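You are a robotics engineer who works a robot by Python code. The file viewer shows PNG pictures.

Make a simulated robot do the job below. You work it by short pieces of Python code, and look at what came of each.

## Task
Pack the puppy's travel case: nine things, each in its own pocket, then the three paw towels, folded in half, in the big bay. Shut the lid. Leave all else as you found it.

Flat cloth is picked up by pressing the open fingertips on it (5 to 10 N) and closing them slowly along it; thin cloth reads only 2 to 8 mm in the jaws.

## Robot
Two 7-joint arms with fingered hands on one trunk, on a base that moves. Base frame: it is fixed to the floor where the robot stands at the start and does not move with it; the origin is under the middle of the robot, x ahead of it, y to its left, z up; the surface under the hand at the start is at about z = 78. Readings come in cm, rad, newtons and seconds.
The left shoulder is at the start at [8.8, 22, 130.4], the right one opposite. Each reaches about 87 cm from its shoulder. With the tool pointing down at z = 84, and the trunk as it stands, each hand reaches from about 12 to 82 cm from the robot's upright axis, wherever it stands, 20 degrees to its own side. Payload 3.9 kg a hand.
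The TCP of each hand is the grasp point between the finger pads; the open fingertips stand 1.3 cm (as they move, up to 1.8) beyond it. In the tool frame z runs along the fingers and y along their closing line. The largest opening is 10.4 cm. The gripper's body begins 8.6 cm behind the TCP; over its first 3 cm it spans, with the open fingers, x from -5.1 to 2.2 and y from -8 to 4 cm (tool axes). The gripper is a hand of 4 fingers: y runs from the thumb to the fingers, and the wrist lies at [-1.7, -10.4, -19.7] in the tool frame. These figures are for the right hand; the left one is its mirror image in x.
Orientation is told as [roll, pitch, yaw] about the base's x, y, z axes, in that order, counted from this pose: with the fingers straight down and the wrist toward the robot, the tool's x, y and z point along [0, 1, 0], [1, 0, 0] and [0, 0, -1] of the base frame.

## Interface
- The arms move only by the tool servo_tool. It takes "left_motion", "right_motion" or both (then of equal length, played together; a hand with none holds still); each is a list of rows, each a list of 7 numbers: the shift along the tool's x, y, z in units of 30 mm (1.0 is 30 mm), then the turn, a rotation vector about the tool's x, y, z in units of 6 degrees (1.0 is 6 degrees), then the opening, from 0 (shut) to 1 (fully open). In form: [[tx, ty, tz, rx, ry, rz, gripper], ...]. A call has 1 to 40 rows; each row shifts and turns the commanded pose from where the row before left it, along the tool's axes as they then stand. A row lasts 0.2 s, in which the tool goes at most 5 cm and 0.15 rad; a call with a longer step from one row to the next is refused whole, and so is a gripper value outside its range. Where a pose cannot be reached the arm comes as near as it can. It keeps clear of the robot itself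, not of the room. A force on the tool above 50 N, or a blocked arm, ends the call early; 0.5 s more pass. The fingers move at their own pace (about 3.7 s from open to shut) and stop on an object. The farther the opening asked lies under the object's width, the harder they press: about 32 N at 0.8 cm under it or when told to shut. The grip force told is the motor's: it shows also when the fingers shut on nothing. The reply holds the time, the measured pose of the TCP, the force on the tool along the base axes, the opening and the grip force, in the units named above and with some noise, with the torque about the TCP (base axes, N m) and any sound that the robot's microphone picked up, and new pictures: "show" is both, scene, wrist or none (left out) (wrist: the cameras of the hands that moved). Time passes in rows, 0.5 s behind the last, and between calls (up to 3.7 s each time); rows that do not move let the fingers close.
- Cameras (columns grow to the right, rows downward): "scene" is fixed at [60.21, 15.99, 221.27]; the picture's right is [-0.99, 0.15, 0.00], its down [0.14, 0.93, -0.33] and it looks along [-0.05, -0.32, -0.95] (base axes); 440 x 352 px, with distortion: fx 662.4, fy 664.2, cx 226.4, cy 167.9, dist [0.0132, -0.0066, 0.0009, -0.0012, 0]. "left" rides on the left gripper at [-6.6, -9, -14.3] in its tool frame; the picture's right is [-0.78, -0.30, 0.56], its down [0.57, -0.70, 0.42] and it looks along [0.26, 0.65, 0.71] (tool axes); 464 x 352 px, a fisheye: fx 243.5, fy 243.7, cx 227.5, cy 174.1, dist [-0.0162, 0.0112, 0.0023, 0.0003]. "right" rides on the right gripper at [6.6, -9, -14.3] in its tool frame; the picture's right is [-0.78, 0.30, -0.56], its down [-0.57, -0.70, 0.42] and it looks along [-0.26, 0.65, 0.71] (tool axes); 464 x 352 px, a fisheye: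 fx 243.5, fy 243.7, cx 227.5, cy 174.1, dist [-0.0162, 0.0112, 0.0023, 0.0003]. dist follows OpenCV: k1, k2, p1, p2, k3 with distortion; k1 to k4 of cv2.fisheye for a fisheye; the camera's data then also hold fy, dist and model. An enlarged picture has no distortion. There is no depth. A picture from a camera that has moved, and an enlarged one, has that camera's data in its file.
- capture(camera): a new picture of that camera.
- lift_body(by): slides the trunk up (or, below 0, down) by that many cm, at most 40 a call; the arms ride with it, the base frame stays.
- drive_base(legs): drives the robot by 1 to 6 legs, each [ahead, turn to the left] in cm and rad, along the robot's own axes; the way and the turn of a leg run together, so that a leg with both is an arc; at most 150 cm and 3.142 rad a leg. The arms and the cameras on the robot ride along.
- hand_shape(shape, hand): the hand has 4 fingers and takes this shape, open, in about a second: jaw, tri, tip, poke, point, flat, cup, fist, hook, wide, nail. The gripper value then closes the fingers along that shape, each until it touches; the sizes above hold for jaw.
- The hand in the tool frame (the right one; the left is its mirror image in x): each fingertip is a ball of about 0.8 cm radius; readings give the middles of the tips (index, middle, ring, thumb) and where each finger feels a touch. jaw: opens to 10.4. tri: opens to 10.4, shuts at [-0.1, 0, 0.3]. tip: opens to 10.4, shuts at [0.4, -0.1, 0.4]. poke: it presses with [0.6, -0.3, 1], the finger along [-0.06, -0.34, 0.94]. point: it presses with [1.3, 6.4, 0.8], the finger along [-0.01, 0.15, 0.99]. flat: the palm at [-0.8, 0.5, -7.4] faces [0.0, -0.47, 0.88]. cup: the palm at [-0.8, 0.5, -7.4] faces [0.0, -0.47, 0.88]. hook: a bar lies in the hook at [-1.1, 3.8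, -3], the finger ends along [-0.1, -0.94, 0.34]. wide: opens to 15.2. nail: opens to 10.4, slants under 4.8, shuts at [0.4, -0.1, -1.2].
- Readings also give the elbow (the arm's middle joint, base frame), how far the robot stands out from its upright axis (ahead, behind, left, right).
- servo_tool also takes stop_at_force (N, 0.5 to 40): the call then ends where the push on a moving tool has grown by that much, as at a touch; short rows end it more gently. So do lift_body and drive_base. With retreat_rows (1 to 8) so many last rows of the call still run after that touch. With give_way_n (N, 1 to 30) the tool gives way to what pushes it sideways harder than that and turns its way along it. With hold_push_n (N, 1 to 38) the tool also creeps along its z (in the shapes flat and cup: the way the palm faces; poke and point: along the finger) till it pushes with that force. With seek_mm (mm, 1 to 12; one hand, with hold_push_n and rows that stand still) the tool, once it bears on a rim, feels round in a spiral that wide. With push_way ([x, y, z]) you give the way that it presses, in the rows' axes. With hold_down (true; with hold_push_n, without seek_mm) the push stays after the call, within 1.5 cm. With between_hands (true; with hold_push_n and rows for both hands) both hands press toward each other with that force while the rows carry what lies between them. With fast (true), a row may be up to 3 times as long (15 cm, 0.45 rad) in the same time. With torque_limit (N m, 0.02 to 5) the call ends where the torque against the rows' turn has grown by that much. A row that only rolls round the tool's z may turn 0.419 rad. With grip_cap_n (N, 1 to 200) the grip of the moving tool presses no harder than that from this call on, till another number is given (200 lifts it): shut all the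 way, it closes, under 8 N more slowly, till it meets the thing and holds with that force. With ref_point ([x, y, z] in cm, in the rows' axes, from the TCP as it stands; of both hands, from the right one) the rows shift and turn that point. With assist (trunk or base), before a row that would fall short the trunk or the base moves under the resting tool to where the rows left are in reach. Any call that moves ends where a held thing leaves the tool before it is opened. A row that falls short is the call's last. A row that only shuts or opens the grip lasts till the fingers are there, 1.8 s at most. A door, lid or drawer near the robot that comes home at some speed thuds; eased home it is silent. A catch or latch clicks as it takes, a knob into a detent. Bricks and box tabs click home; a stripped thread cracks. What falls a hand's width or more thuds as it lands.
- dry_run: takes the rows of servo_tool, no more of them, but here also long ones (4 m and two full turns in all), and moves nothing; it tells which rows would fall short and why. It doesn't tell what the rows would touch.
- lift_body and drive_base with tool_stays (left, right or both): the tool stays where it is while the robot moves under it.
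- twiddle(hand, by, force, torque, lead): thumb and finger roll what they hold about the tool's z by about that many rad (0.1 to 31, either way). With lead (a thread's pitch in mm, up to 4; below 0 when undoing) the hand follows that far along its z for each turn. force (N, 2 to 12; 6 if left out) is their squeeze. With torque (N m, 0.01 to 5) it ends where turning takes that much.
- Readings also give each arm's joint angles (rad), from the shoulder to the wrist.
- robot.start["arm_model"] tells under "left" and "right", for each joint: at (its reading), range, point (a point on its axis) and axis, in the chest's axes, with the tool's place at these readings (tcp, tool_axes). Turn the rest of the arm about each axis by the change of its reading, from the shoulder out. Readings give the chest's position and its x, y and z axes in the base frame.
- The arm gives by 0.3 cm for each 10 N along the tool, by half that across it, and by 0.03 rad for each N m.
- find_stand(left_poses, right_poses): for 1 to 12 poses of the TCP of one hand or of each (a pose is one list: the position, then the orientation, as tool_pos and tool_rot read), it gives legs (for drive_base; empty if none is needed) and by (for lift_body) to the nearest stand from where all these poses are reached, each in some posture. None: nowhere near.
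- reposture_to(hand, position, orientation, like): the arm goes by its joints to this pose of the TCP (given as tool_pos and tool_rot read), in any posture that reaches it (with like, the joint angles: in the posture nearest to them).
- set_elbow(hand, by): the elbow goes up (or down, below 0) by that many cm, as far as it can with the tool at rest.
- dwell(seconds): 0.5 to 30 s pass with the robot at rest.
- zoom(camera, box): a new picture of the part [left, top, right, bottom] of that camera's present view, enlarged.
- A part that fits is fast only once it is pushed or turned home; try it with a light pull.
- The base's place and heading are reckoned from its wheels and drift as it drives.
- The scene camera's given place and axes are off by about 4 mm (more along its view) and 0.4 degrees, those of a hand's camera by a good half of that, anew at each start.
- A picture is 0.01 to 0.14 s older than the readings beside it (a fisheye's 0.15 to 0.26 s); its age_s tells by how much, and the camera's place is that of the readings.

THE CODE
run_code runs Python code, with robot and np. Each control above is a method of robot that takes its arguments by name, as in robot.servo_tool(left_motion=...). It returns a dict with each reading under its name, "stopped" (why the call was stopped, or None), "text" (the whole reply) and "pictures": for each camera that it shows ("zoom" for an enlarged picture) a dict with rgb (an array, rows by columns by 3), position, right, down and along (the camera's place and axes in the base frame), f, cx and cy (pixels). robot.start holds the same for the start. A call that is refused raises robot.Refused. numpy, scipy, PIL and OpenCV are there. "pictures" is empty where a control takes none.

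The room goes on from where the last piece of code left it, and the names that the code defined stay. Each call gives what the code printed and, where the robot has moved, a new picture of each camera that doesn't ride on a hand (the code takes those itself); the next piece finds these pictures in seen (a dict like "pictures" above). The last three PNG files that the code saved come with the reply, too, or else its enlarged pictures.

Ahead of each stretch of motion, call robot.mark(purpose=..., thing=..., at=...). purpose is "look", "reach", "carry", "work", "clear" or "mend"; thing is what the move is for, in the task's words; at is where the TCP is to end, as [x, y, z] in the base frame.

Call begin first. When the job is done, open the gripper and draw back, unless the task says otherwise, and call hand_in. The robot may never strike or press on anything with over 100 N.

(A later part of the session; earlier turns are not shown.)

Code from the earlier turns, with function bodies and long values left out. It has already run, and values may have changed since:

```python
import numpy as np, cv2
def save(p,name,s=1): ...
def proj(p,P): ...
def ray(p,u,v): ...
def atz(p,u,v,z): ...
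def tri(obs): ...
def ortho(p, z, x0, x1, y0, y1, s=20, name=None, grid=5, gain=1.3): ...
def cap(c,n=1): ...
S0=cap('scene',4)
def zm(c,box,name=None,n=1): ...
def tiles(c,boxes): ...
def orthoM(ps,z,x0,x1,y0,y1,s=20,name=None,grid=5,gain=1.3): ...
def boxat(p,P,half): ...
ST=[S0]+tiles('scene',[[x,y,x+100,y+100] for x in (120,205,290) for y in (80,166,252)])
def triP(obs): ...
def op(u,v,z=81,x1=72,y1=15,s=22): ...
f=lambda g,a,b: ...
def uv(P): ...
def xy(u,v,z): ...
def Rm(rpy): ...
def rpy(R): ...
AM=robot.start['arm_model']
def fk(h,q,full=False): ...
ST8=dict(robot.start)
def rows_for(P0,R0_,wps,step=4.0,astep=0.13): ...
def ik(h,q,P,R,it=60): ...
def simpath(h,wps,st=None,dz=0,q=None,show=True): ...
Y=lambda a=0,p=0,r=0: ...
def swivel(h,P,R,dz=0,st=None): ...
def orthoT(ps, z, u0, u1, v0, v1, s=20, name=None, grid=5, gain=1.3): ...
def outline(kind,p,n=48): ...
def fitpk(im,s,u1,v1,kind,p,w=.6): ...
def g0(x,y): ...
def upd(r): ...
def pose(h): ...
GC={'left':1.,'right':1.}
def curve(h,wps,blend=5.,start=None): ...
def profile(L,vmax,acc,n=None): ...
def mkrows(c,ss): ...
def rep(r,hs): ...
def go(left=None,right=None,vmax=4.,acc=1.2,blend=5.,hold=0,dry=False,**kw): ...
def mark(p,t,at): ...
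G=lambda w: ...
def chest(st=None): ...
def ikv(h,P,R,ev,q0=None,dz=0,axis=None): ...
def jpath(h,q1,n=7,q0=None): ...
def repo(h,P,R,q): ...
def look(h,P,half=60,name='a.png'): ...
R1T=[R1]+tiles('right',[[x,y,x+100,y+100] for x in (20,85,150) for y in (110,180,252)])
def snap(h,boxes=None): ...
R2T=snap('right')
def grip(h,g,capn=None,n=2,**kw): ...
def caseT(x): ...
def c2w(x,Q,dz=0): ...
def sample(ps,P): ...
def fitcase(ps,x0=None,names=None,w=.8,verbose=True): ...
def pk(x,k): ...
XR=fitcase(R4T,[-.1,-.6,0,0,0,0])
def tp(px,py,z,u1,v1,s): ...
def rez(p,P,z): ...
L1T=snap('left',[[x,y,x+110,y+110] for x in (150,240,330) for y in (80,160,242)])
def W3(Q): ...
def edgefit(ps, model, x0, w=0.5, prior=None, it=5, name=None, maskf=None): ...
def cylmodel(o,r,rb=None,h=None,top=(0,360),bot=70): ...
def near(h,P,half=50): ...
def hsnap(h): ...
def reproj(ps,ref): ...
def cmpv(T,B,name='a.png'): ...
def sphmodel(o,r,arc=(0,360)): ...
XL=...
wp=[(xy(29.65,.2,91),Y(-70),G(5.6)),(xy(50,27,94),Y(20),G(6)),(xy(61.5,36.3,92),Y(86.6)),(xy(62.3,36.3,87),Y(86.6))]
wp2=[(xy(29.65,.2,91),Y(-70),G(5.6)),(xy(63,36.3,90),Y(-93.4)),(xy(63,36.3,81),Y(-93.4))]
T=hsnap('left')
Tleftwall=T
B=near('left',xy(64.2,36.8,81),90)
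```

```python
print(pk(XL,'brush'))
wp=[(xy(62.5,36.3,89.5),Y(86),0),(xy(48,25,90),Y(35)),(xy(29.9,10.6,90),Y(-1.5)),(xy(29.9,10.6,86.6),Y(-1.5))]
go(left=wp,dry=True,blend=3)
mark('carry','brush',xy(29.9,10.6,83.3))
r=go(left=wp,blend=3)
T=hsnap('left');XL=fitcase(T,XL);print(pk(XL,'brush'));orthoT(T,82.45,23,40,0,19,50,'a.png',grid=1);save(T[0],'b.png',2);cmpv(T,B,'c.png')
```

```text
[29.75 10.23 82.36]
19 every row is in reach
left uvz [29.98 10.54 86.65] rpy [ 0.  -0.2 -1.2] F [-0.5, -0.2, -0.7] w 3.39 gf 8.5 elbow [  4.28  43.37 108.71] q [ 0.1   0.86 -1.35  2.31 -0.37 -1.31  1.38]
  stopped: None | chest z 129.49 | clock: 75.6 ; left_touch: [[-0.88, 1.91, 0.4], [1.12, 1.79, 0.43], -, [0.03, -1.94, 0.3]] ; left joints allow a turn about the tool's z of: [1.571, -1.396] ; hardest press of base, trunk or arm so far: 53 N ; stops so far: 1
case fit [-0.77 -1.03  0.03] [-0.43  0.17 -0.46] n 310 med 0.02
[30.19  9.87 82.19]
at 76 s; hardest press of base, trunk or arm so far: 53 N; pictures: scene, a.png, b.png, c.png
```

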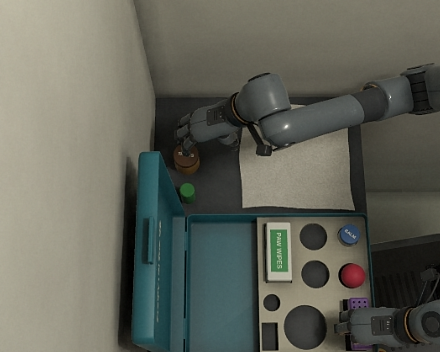

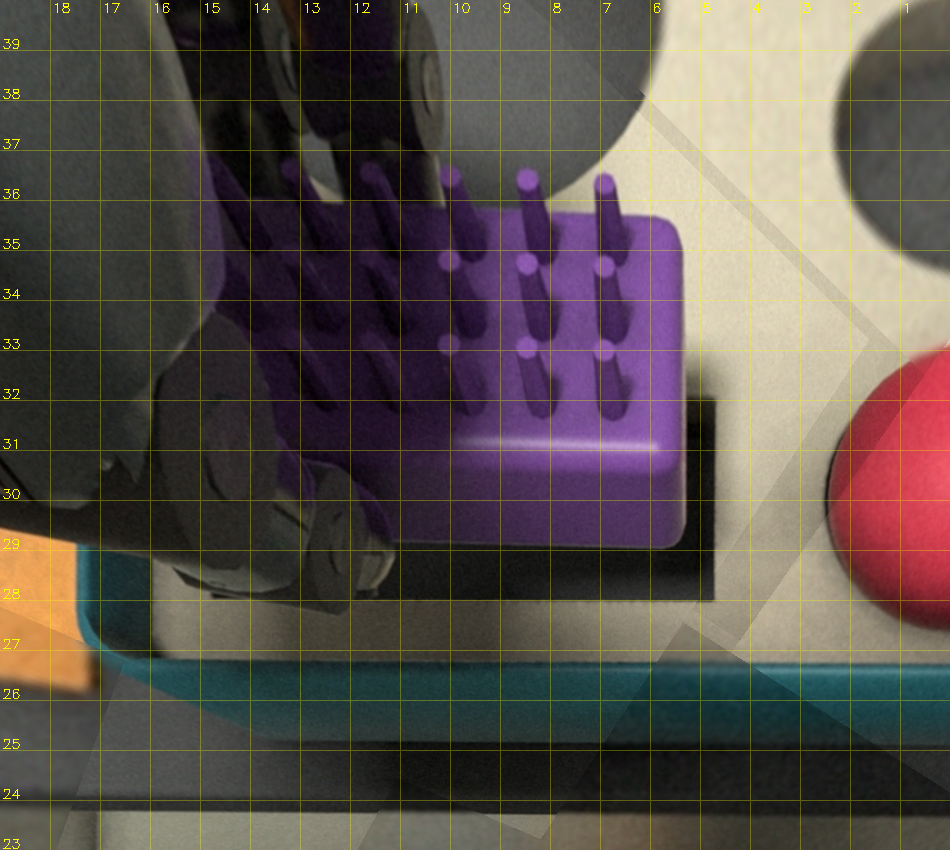

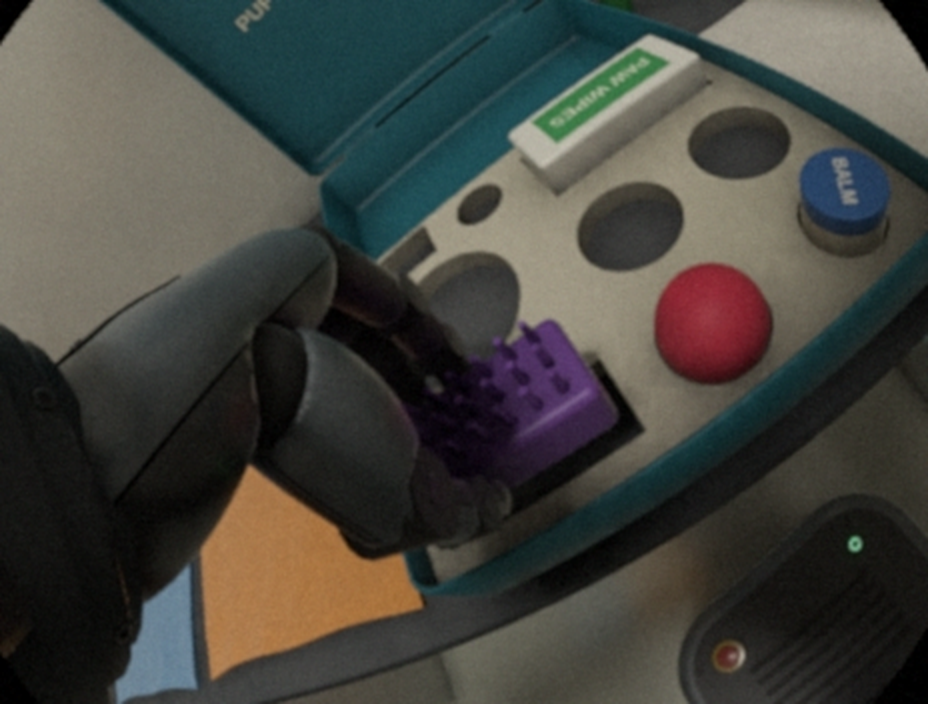

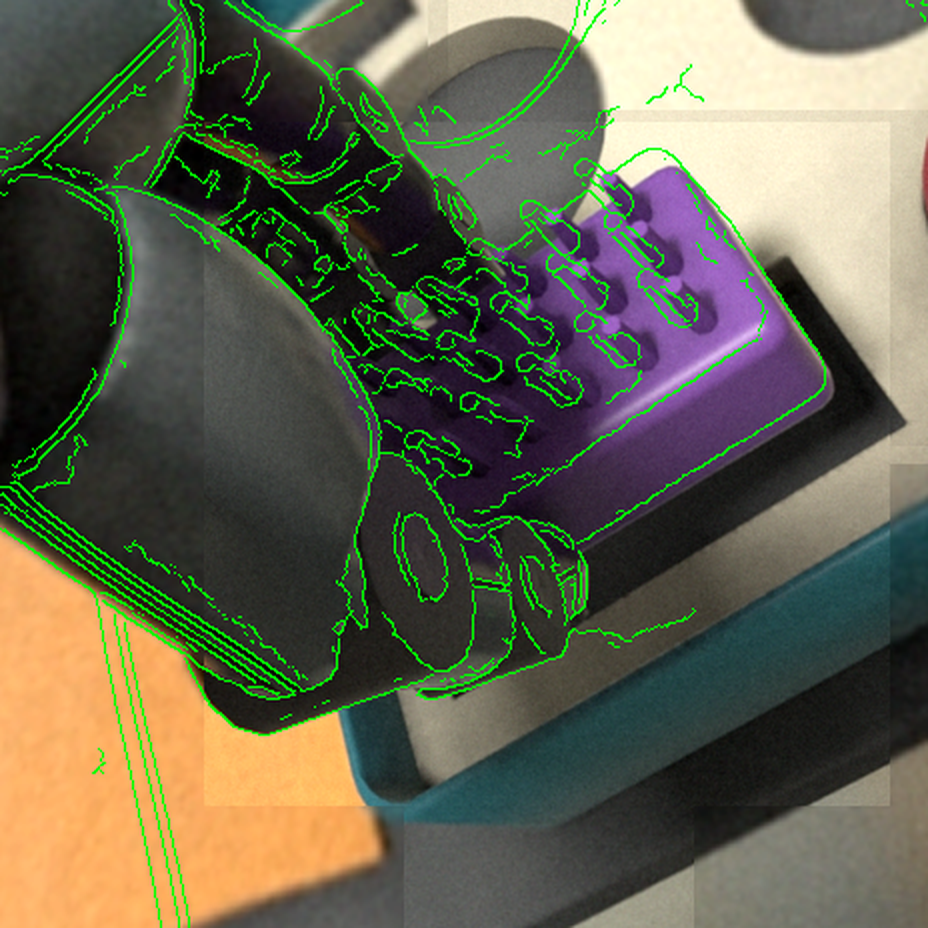

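```python
r=go(left=[(xy(30.2,10.33,85.4),Y(-1.5,0,-2.8)),(xy(30.2,10.33,82.4),Y(-1.5,0,-2.8))],vmax=.5,acc=.4,blend=.3,stop_at_force=3);print(ST8['left_fingertips'])
T=near('left',xy(30,9,83),95);save(T[1],'a.png',2);zm('scene',boxat(S0,xy(31,8,84),40),'b.png')
```

```text
left uvz [30.25 10.3  83.39] rpy [-2.9  0.3 -1.6] F [0.2, -0.4, 0.5] w 3.39 gf 8.1 elbow [  3.7   43.29 108.49] q [ 0.08  0.86 -1.34  2.21 -0.38 -1.17  1.42]
  stopped: stopped in row 10 (left hand): the force on the tool changed by as much as was asked; the commanded pose now lies on the row's line, as far along as the tool got | chest z 129.48 | clock: 78.0 ; left_touch: [[-0.91, 1.8, 0.35], [1.26, 1.9, 0.53], -, [-0.05, -2.11, 0.14]] ; left joints allow a turn about the tool's z of: [1.92, -1.571] ; hardest press of base, trunk or arm so far: 53 N ; stops so far: 1 ; stopped in row 10 (left hand): the force on the tool changed by as much as was asked; the commanded pose now lies on the row's line, as far along as the tool got
[[-0.89, 2.31, 0.42], [1.1, 2.4, 0.31], [3.06, -0.59, -6.38], [0.03, -2.62, 0.27]]
at 78 s; hardest press of base, trunk or arm so far: 53 N; pictures: scene, a.png, b.png
```

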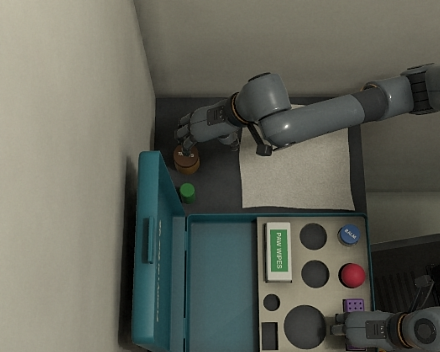

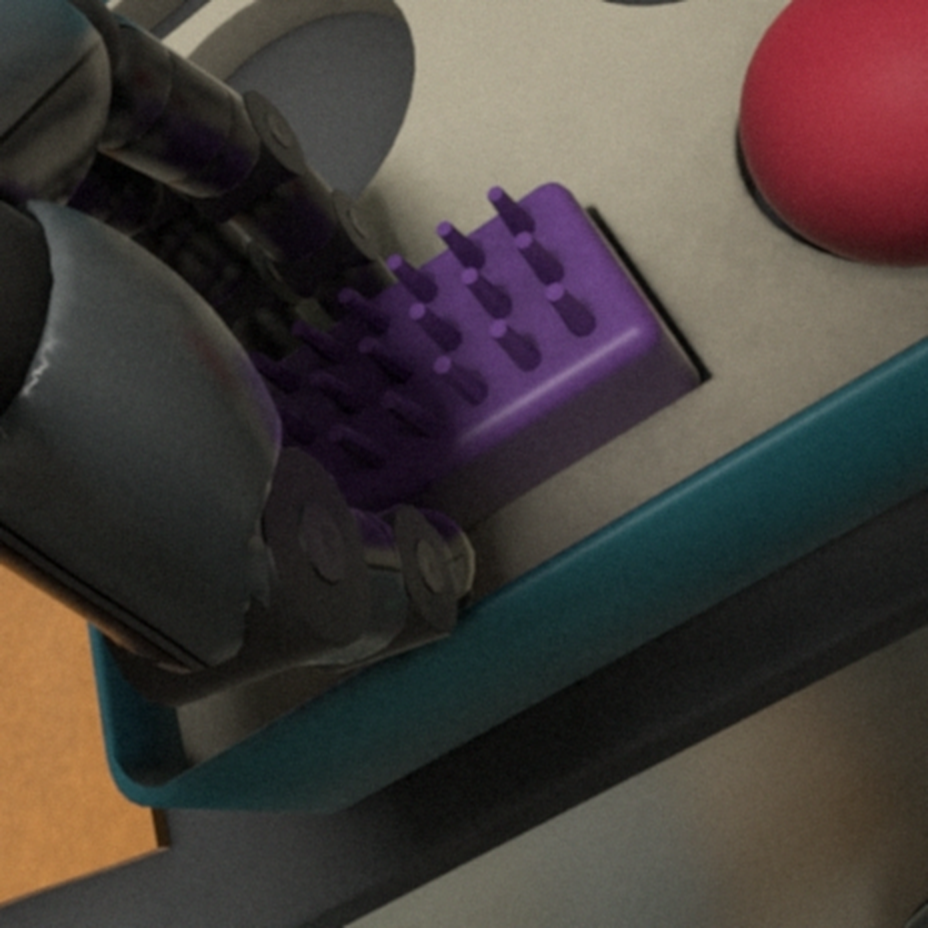

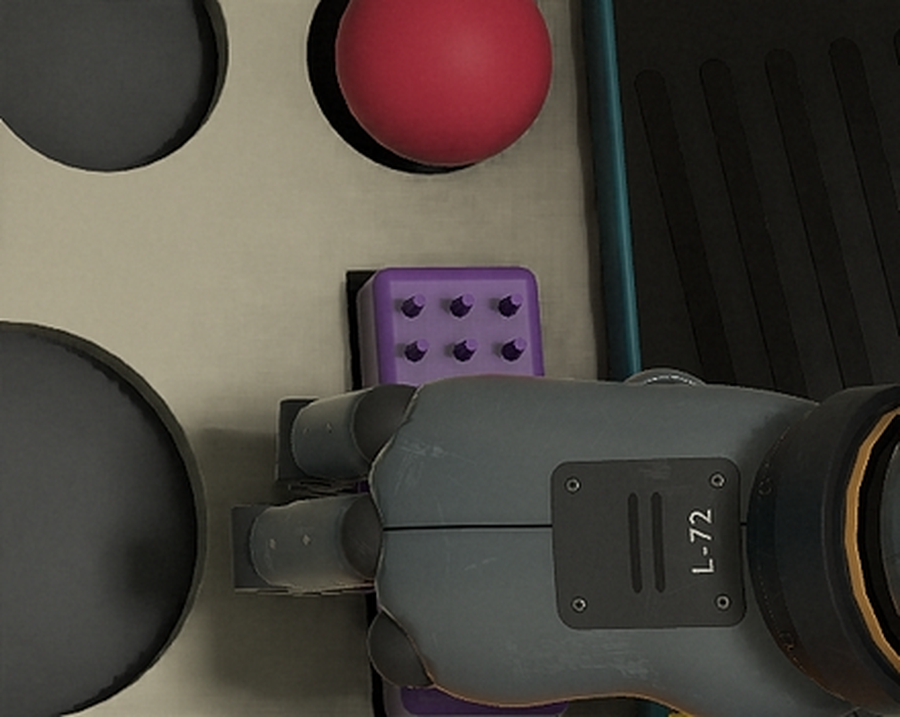

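```python
mark('clear','brush',xy(30.4,10.3,91))
r=go(left=[(xy(30.37,10.3,83.55),Y(-1.5,0,-2.8),G(4.3))],hold=3);print(ST8['left_fingertips'])
T=near('left',xy(30,9,83),95);save(T[1],'a.png',2)
```

```text
left uvz [30.33 10.31 83.54] rpy [-2.9 -0.2 -1.6] F [1.4, -0.6, -0.2] w 4.15 gf 0.0 elbow [  3.6   43.28 108.5 ] q [ 0.08  0.86 -1.34  2.21 -0.39 -1.17  1.42]
  stopped: None | chest z 129.49 | clock: 79.5 ; left_mean force: [0.84, -0.5, -0.23] ; left_touch: [-, -, -, [-0.14, -4.01, -0.43]] ; right_mean force: [-0.17, -0.17, 0.23] ; left joints allow a turn about the tool's z of: [1.92, -1.571] ; hardest press of base, trunk or arm so far: 53 N ; stops so far: 1
[[-0.93, 2.84, 0.46], [1.03, 2.9, 0.47], [3.06, -0.59, -6.38], [0.02, -2.89, 0.31]]
at 80 s; hardest press of base, trunk or arm so far: 53 N; pictures: scene, a.png
```

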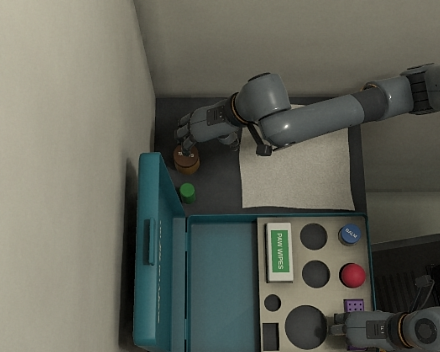

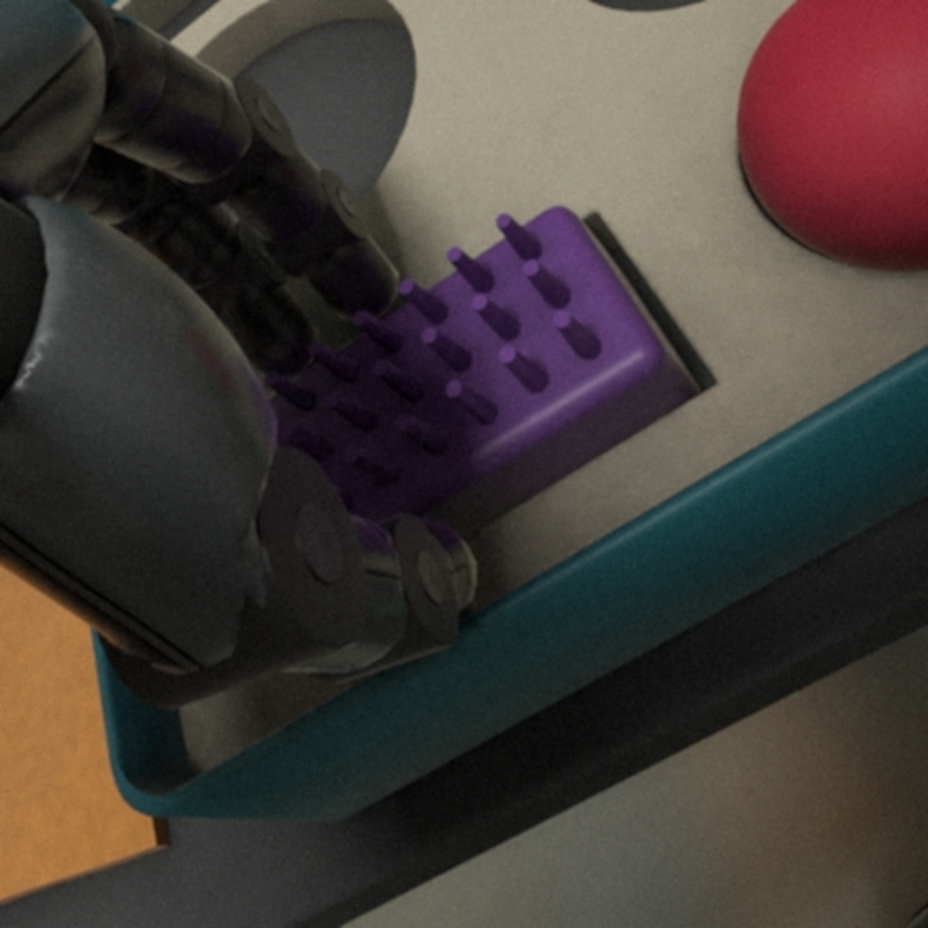

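```python
mark('reach','clicker',xy(59.5,69,81))
r=go(left=[(xy(30.45,10.3,87),Y(-1.5,0,-2.8),G(4.3)),(xy(31.5,12,92),Y(0),G(4.3)),(xy(46,48,97),Y(25),G(5.2))],blend=2.5)
T=snap('left',[[x,y,x+110,y+110] for x in (20,120,220,320) for y in (140,242)]);save(T[0],'c.png',2)
orthoT(T,82,48,78,38,80,26,'a.png',grid=1e3);orthoT(L1T+Tleftwall[:0],82,48,78,38,80,26,'b.png',grid=1e3)
```

```text
left uvz [45.99 47.94 97.17] rpy [ 0.2  0.1 25. ] F [-0.4, -0.1, 0.1] w 5.08 gf 0.1 elbow [  3.3   52.1  127.91] q [ 0.12  1.56 -0.6   2.08  0.63 -0.84  1.27]
  stopped: None | chest z 129.47 | clock: 82.9 ; left joints allow a turn about the tool's z of: [0.524, -2.094] ; hardest press of base, trunk or arm so far: 53 N ; stops so far: 1
at 83 s; hardest press of base, trunk or arm so far: 53 N; pictures: scene, c.png, a.png, b.png
```

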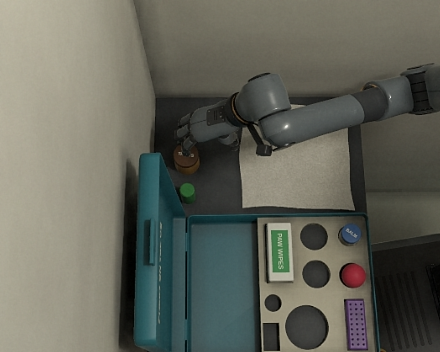

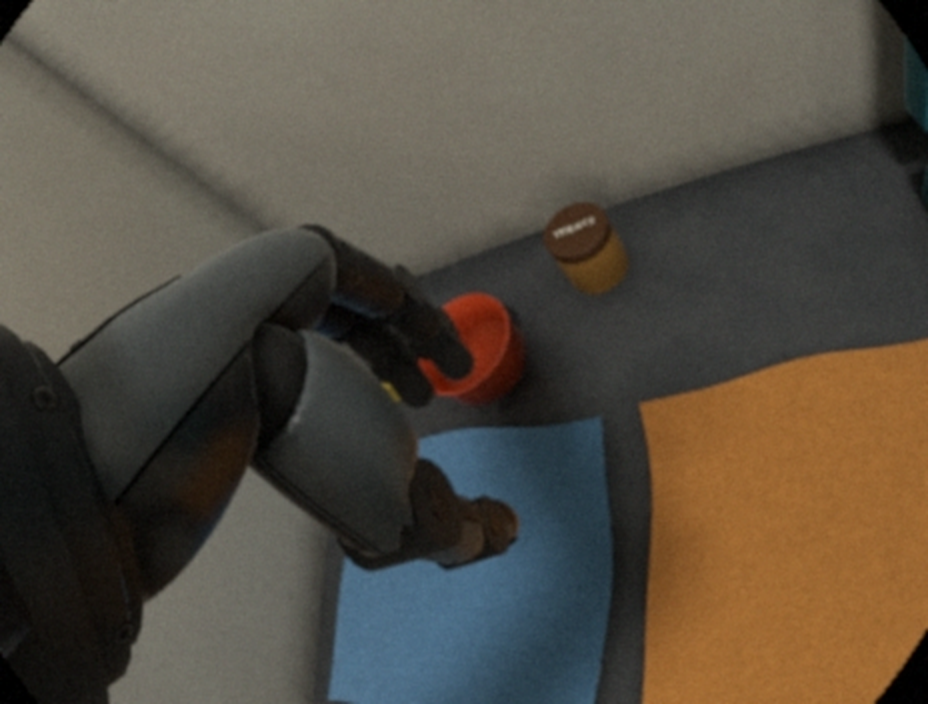

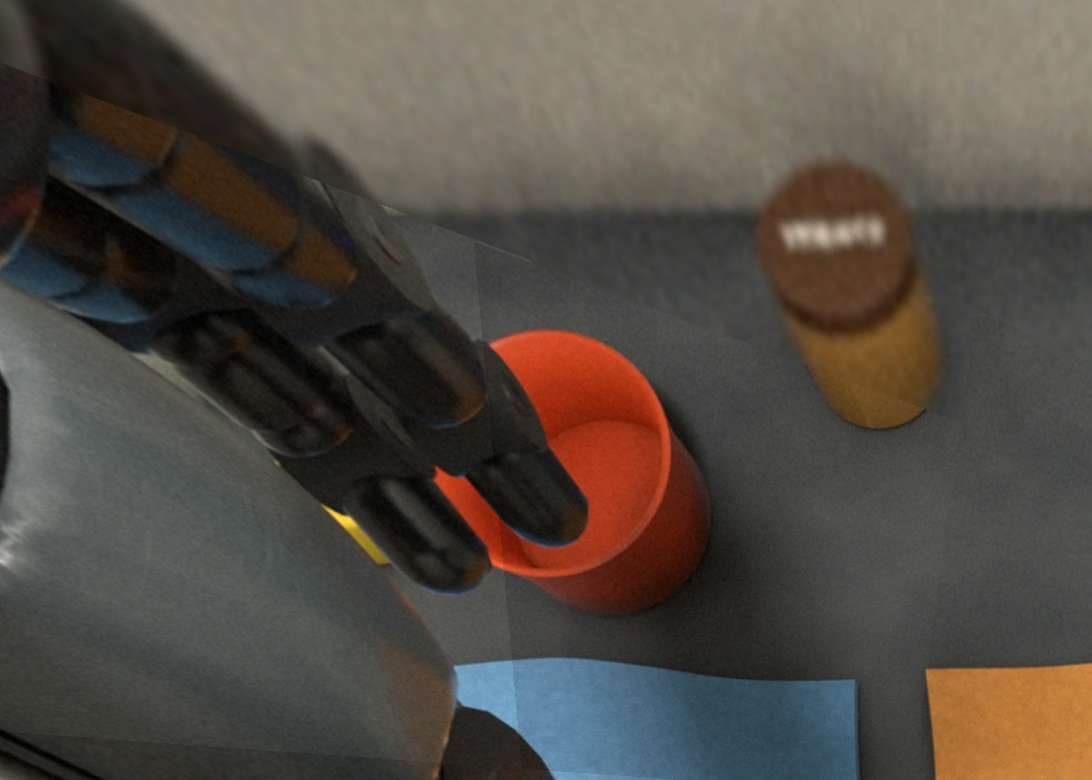

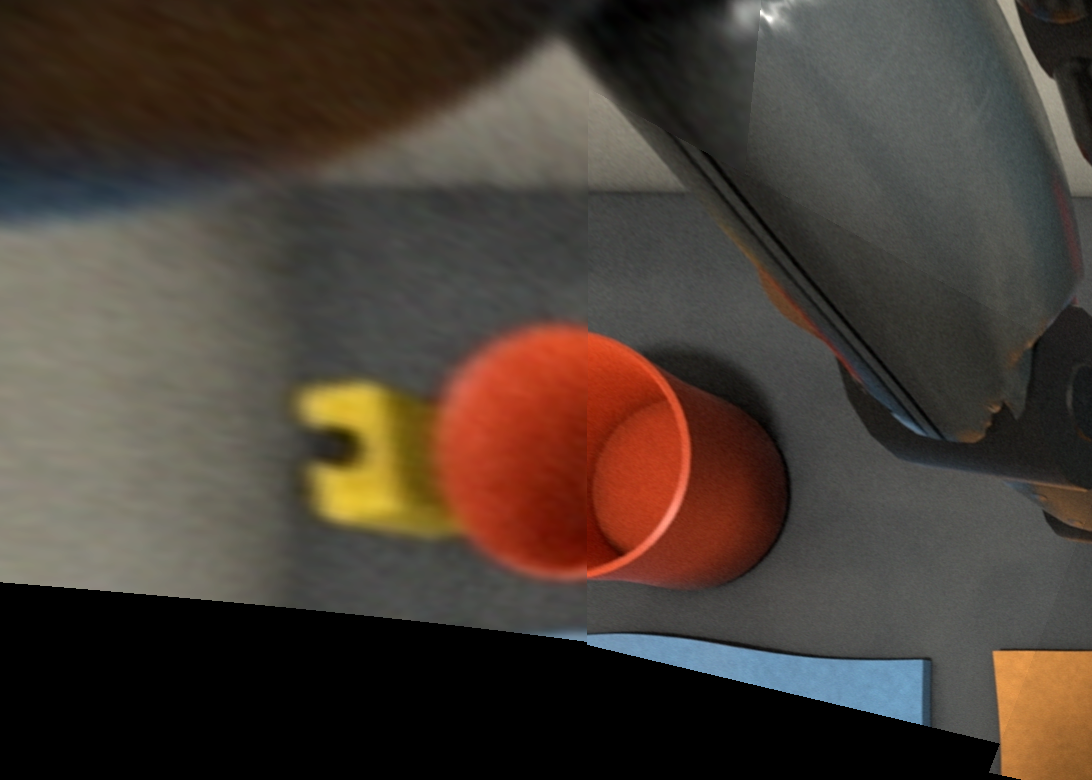

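```python
TLfar=T
q=simpath('right',[(xy(46.1,-4.2,92),Y(.8)),(xy(60,-24,96),Y())],q=np.array([-0.19,0.22,-0.65,1.93,-0.41,-1.19,0.84]))
AM['right']['range'][1][0]=0.22
print('plan');simpath('right',[(xy(65.6,-26.2,90),Y()),(xy(65.6,-26.2,83),Y()),(xy(64,-25,93),Y()),(xy(38.2,-8,93),Y()),(xy(38.2,-8,85.5),Y()),(xy(38.2,-8,93),Y()),(xy(65.6,-18,93),Y()),(xy(65.6,-18,83),Y()),(xy(62,-18,93),Y()),(xy(47.6,5.8,93),Y()),(xy(47.6,5.8,85),Y())])
for TT in(R1T,R2T,ST):
    o=TT[0]['position'];print(edgefit(TT,cylmodel(o,2.77,top=(70,290)),[65.8,-26.2,84.2,78.6]),edgefit(TT,cylmodel(o,1.58,top=(70,290)),[65.6,-18.2,84.2,78.6]))
```

```text
[46. -4. 92.] elbow uvz [  8.91 -24.98 100.71] v range -26.0 -25.0 wrist [ 35.68  -6.03 111.66] err 0.000 [-0.14  0.19 -0.64  2.13 -0.36 -1.43  0.73]
[ 60. -24.  96.] elbow uvz [ 17.46 -31.58 103.34] v range -31.6 -25.6 wrist [ 49.56 -25.68 115.66] err 0.000 [ 0.09  0.42 -0.07  1.96  0.22 -1.38  0.38]
plan
[ 66. -26.  90.] elbow uvz [ 20.84 -31.64 104.47] v range -32.3 -31.6 wrist [ 55.16 -27.88 109.66] err 0.000 [ 0.2   0.45 -0.1   1.63  0.27 -1.15  0.35]
[ 66. -26.  83.] elbow uvz [ 20.39 -30.45 103.82] v range -31.5 -30.4 wrist [ 55.16 -27.88 102.66] err 0.000 [ 0.19  0.41 -0.14  1.45  0.22 -0.96  0.35]
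[ 64. -25.  93.] elbow uvz [ 20.08 -31.8  104.25] v range -31.8 -30.6 wrist [ 53.56 -26.68 112.66] err 0.000 [ 0.17  0.45 -0.1   1.76  0.25 -1.25  0.38]
[38. -8. 93.] elbow uvz [  0.18 -28.06 102.98] v range -31.5 -28.1 wrist [ 27.76  -9.68 112.66] err 0.000 [-0.44  0.28 -0.71  2.38 -0.49 -1.39  0.73]
[38. -8. 86.] elbow uvz [ -0.89 -28.86 103.6 ] v range -28.9 -28.2 wrist [ 27.76  -9.68 105.16] err 0.000 [-0.48  0.3  -0.69  2.18 -0.51 -1.16  0.83]
[38. -8. 93.] elbow uvz [  0.19 -28.06 102.98] v range -28.8 -28.1 wrist [ 27.76  -9.68 112.66] err 0.000 [-0.44  0.28 -0.71  2.38 -0.49 -1.39  0.73]
[ 66. -18.  93.] elbow uvz [ 22.45 -27.71 103.79] v range -27.8 -27.5 wrist [ 55.16 -19.68 112.66] err 0.000 [ 0.27  0.33 -0.19  1.68  0.12 -1.28  0.45]
[ 66. -18.  83.] elbow uvz [ 21.09 -26.74 102.99] v range -27.7 -26.7 wrist [ 55.16 -19.68 102.66] err 0.000 [ 0.23  0.29 -0.24  1.44  0.06 -1.01  0.48]
[ 62. -18.  93.] elbow uvz [ 19.31 -28.29 102.75] v range -28.3 -26.9 wrist [ 51.56 -19.68 112.66] err 0.000 [ 0.16  0.33 -0.19  1.82  0.09 -1.32  0.46]
[48.  6. 93.] elbow uvz [ 19.22 -23.45 101.84] v range -27.5 -23.5 wrist [ 37.16   4.12 112.66] err 0.000 [ 0.22  0.22 -0.88  1.93 -0.27 -1.59  1.08]
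[48.  6. 85.] elbow uvz [ 17.83 -24.41 101.55] v range -24.4 -23.6 wrist [ 37.16   4.12 104.66] err 0.000 [ 0.17  0.25 -0.93  1.75 -0.31 -1.38  1.18]
(array([ 65.400388  , -26.69213301,  84.43385963,  79.01141455]), np.float64(0.011454532113671867), 87) (array([ 65.04645792, -18.56732806,  84.65720048,  79.07499052]), np.float64(0.007106324772752082), 86)
(array([ 65.94165465, -26.74078452,  83.80149262,  78.05284632]), np.float64(0.01479394465792172), 65) (array([ 65.02816872, -18.4583312 ,  84.45757654,  79.10141044]), np.float64(0.013462049700397216), 53)
(array([ 65.74573061, -25.12226724,  85.72301877,  80.6001863 ]), np.float64(0.011193572529353268), 85) (array([ 65.21717092, -16.27109454,  88.37813059,  83.5362795 ]), np.float64(0.019995536349379783), 74)
at 83 s; hardest press of base, trunk or arm so far: 53 N; pictures: none, as the robot has not moved
```

```python
mark('reach','treats jar (right)',xy(65.55,-26.7,82.9))
r=upd(robot.hand_shape(shape='tri',hand='right'));GC['right']=1.
r=go(right=[(xy(65,-26.5,92),Y(),G(7.4)),(xy(65.5,-26.7,87.8),Y())],vmax=2,acc=.7,blend=2)
B=near('right',xy(65.5,-26.7,82),65);b=edgefit(B,cylmodel(B[0]['position'],2.77,top=(70,290)),[65.5,-26.7,84.2,78.7],name='a.png');print(b)
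B2=near('right',xy(65.1,-18.5,82),50);print(edgefit(B2,cylmodel(B2[0]['position'],1.58,top=(70,290)),[65.1,-18.5,84.5,78.9],name='b.png'))
```

```text
right uvz [ 65.46 -26.69  87.81] rpy [-0.2  0.1 -0. ] F [-0.1, 0.0, 0.4] w 7.13 gf 0.0 elbow [ 20.47 -31.47 104.2 ] q [ 0.18  0.44 -0.11  1.58  0.26 -1.1   0.34]
  stopped: None | chest z 129.47 | clock: 85.9 ; right joints allow a turn about the tool's z of: [2.269, -1.745] ; hardest press of base, trunk or arm so far: 53 N ; stops so far: 1
(array([ 65.65817441, -26.59901479,  84.35731901,  78.74365056]), np.float64(0.014032711494174954), 76)
(array([ 65.23553559, -18.40142169,  84.66377808,  79.30221757]), np.float64(0.0063757890252680305), 90)
at 86 s; hardest press of base, trunk or arm so far: 53 N; pictures: scene, a.png, b.png
```

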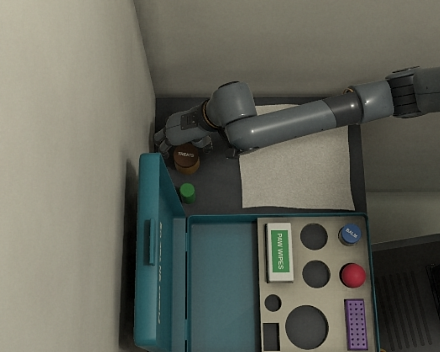

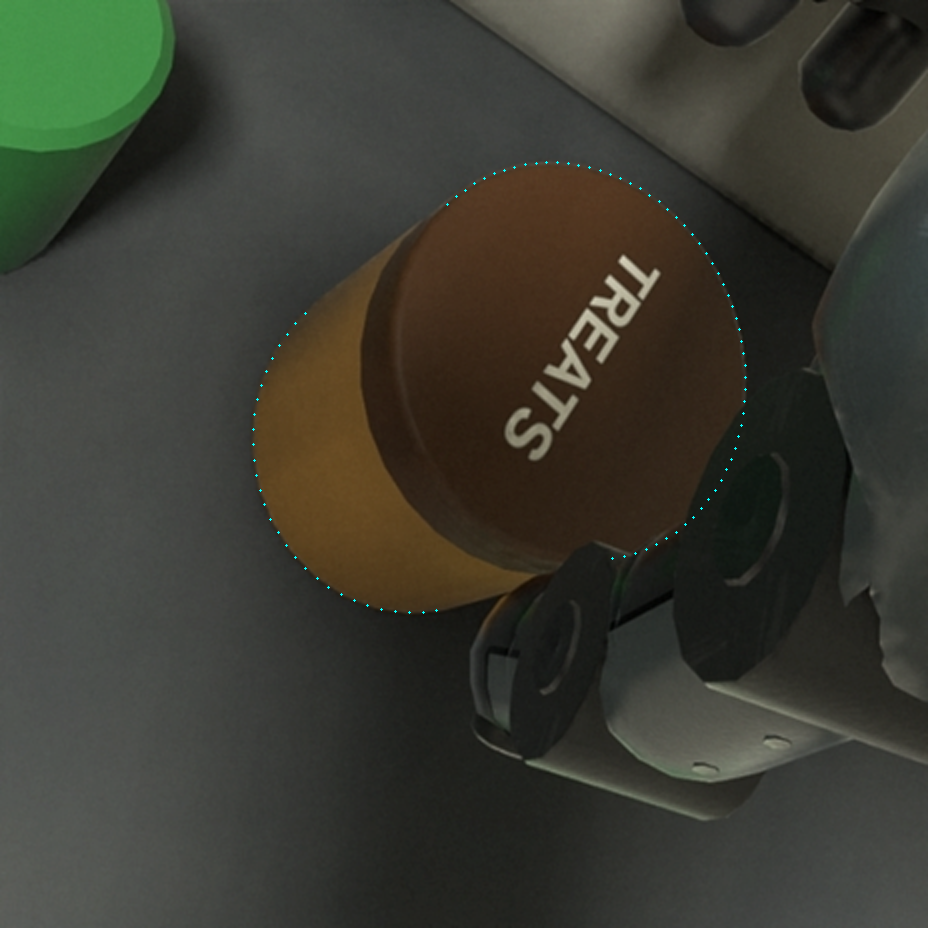

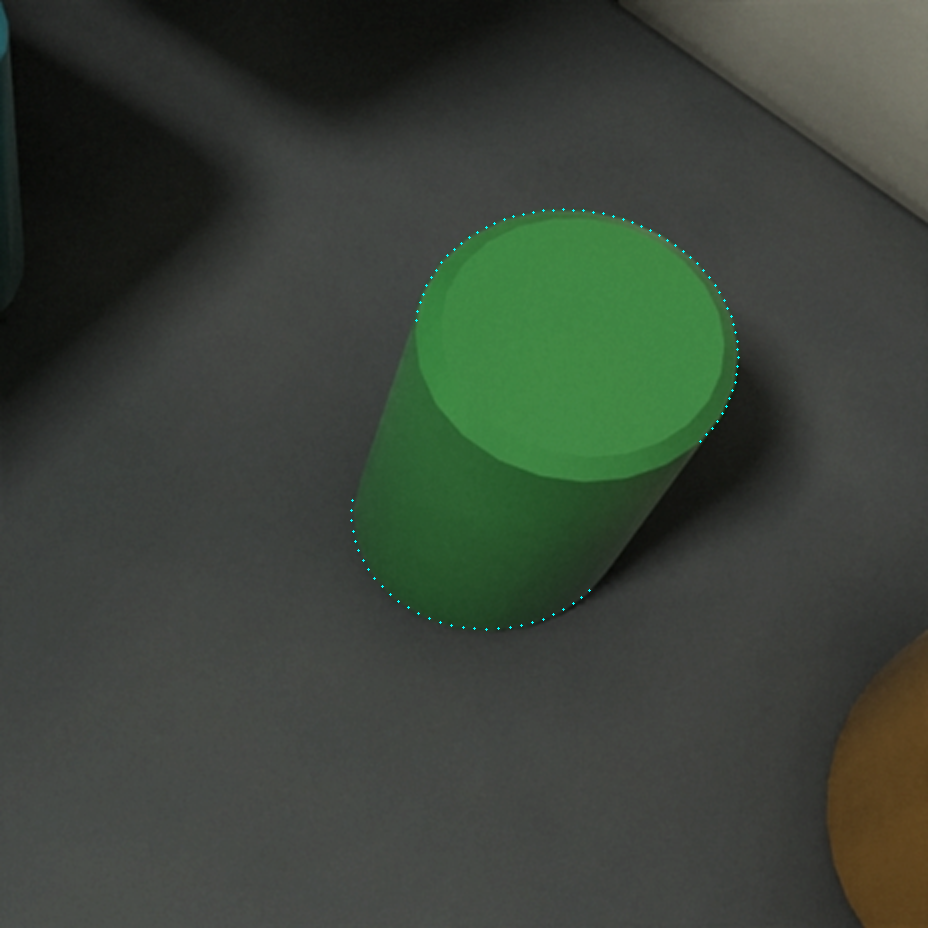

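```python
r=go(right=[(xy(65.72,-26.6,83.05),Y(),G(7.2))],vmax=2,acc=.7)
r=grip('right',0.,10)
B=near('right',xy(65.7,-26.6,82),75);b=edgefit(B,cylmodel(B[0]['position'],2.77,h=5.62,top=(70,290)),[65.7,-26.6,84.35],name='c.png');print(b)
if ST8['right_gripper_width']>4.5:
    mark('carry','treats jar (right)',xy(38,-8.1,85.4))
    r=go(right=[(xy(64.8,-26.2,92.5),Y(),0),(xy(38,-8.1,92.5),Y()),(xy(38,-8.1,88.2),Y())],blend=3.5)
    T=hsnap('right');XR=fitcase(T,XR);print(pk(XR,'treatsR'))
    P=uv(pose('right')[0]);print(edgefit(T,cylmodel(T[0]['position'],2.77,h=5.62,top=(70,290)),[P[0],P[1],P[2]+1.3],name='a.png'));cmpv(T,B,'b.png')
```

```text
right uvz [ 65.76 -26.55  83.02] rpy [ 0.2  0.1 -0. ] F [0.0, 0.3, 0.0] w 7.42 gf 0.0 elbow [ 20.51 -30.45 103.9 ] q [ 0.19  0.41 -0.13  1.44  0.24 -0.96  0.33]
  stopped: None | chest z 129.47 | clock: 87.4 ; right joints allow a turn about the tool's z of: [1.92, -1.571] ; hardest press of base, trunk or arm so far: 53 N ; stops so far: 1
right uvz [ 65.76 -26.55  83.03] rpy [ 0.3  0.1 -0. ] F [-0.5, 0.3, 0.5] w 4.7 gf 10.1 elbow [ 20.51 -30.45 103.9 ] q [ 0.19  0.41 -0.13  1.44  0.24 -0.96  0.33]
  stopped: None | chest z 129.47 | clock: 89.5 ; left_mean force: [-0.4, -0.03, 0.08] ; right_mean force: [-0.19, 0.06, 0.41] ; right_touch: [[0.81, 2.31, 0.35], [-0.9, 2.44, 0.42], -, [-0.03, -3.16, 0.29]] ; right joints allow a turn about the tool's z of: [1.92, -1.571] ; hardest press of base, trunk or arm so far: 53 N ; stops so far: 1
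[[0.97, 2.77, 0.41], [-1.09, 2.89, 0.38], [-3.0, -0.72, -6.04], [-0.03, -3.68, 0.26]]
(array([ 65.40096499, -26.51027303,  84.39902396]), np.float64(0.008494807626179046), 56)
right uvz [37.95 -8.19 88.06] rpy [-0.3  0.  -0.1] F [-0.1, -0.3, -0.7] w 4.67 gf 10.6 elbow [ -1.33 -28.3  103.69] q [-0.49  0.28 -0.69  2.25 -0.52 -1.23  0.78]
  stopped: None | chest z 129.53 | clock: 92.7 ; right_touch: [[0.77, 2.29, 0.32], [-0.92, 2.4, 0.34], -, [0.03, -3.07, 0.26]] ; right joints allow a turn about the tool's z of: [0.698, -5.76] ; hardest press of base, trunk or arm so far: 53 N ; stops so far: 1
case fit [-0.22 -0.55 -0.  ] [-0.21 -0.37 -0.18] n 408 med 0.01
[38.07 -8.18 82.22]
(array([37.5844429 , -8.14677161, 89.413381  ]), np.float64(0.014284055359856662), 47)
at 93 s; hardest press of base, trunk or arm so far: 53 N; pictures: scene, c.png, a.png, b.png
```

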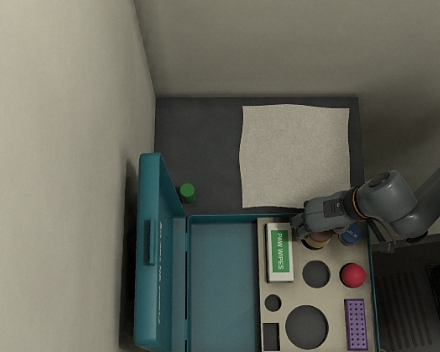

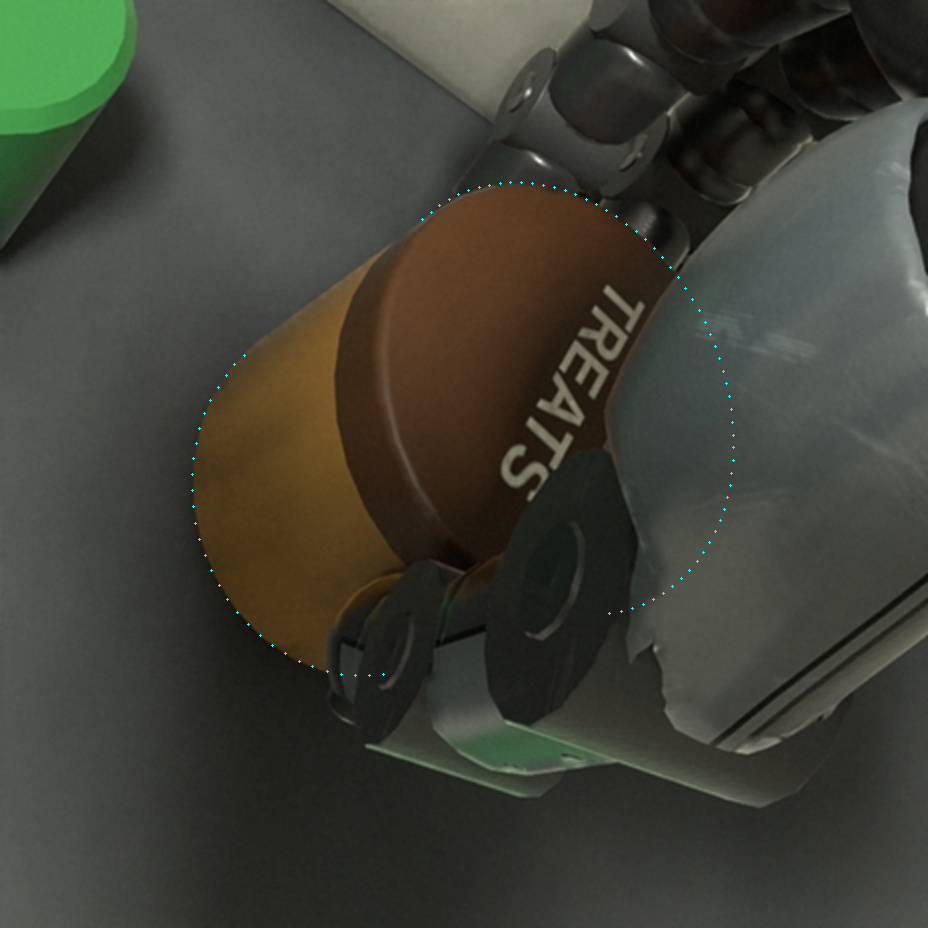

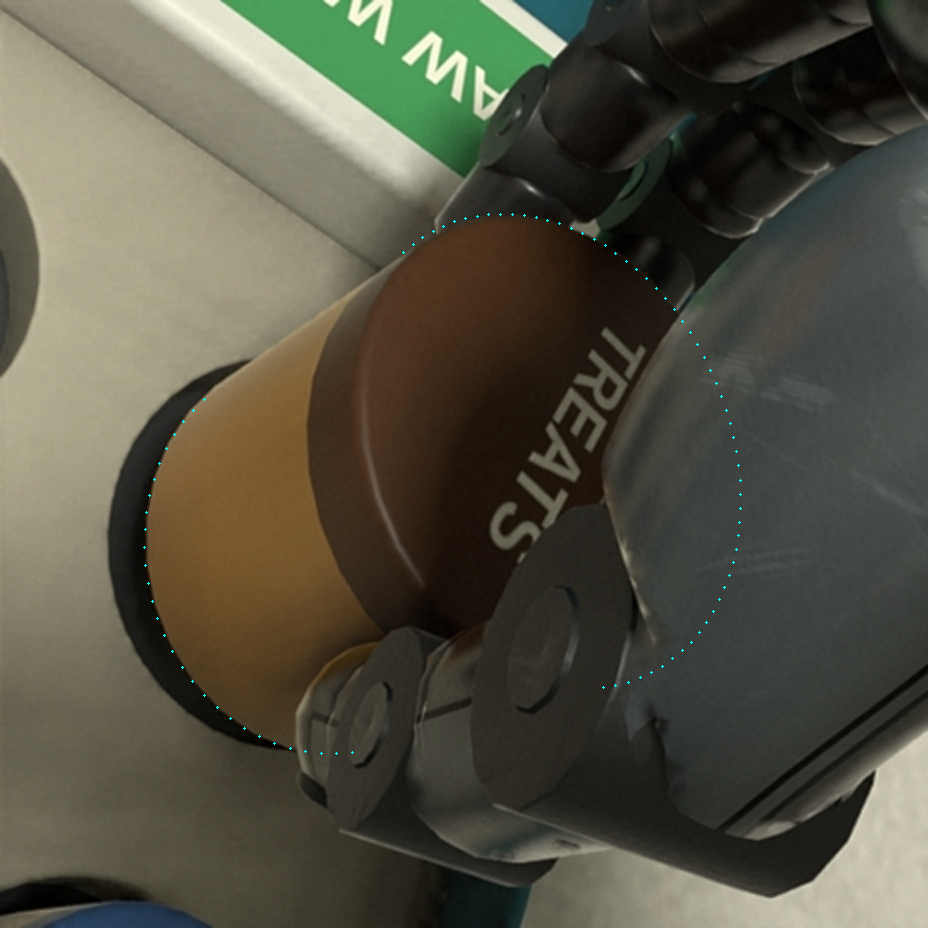

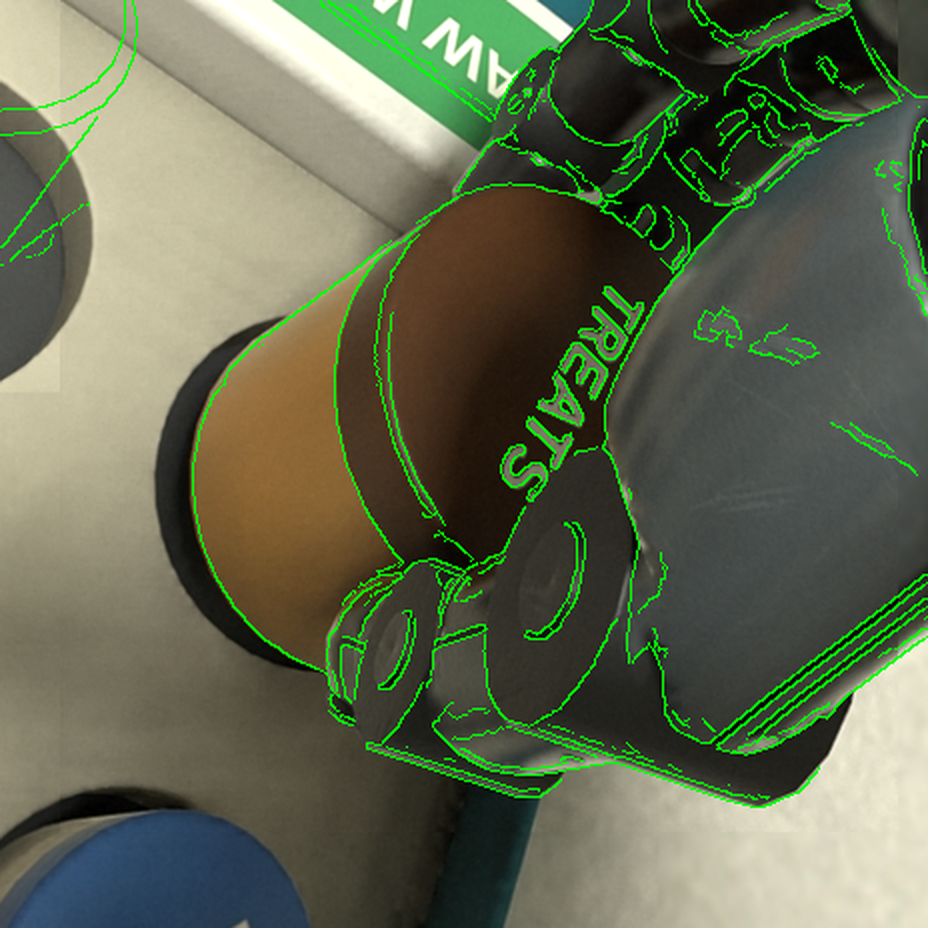

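```python
r=go(right=[(xy(38.4,-8.2,87.3),Y()),(xy(38.4,-8.2,84.6),Y())],vmax=.5,acc=.4,blend=.3,stop_at_force=4)
z=uv(pose('right')[0])[2]
if z<85.8:
    mark('clear','treats jar (right)',xy(38.4,-8.2,92));r=grip('right',G(6.4),n=1)
T=near('right',xy(38,-8.2,84),75);save(T[1],'a.png',2)
```

```text
right uvz [38.4  -8.08 85.16] rpy [ 0.2  0.  -0.1] F [0.0, -0.1, 0.3] w 4.73 gf 9.5 elbow [ -1.15 -28.25 103.6 ] q [-0.48  0.28 -0.67  2.16 -0.51 -1.14  0.82]
  stopped: stopped in row 8 (right hand): the force on the tool changed by as much as was asked; the commanded pose now lies on the row's line, as far along as the tool got | chest z 129.53 | clock: 95.0 ; right_touch: [[0.83, 2.22, 0.37], [-0.92, 2.35, 0.33], -, [-0.19, -3.09, 0.31]] ; right joints allow a turn about the tool's z of: [0.524, -5.585] ; hardest press of base, trunk or arm so far: 53 N ; stops so far: 1 ; stopped in row 8 (right hand): the force on the tool changed by as much as was asked; the commanded pose now lies on the row's line, as far along as the tool got
right uvz [38.38 -8.08 85.15] rpy [ 0.2  0.  -0.1] F [-0.2, 0.0, 0.2] w 6.38 gf 0.0 elbow [ -1.22 -28.28 103.59] q [-0.48  0.28 -0.67  2.16 -0.51 -1.14  0.82]
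  stopped: None | chest z 129.53 | clock: 96.5 ; left_mean force: [-0.39, -0.07, 0.16] ; right_mean force: [-0.19, -0.1, 0.46] ; right joints allow a turn about the tool's z of: [0.524, -5.585] ; hardest press of base, trunk or arm so far: 53 N ; stops so far: 1
[[0.96, 3.97, 0.38], [-1.09, 3.84, 0.39], [-3.04, -0.71, -5.43], [0.02, -4.11, 0.34]]
at 96 s; hardest press of base, trunk or arm so far: 53 N; pictures: scene, a.png
```

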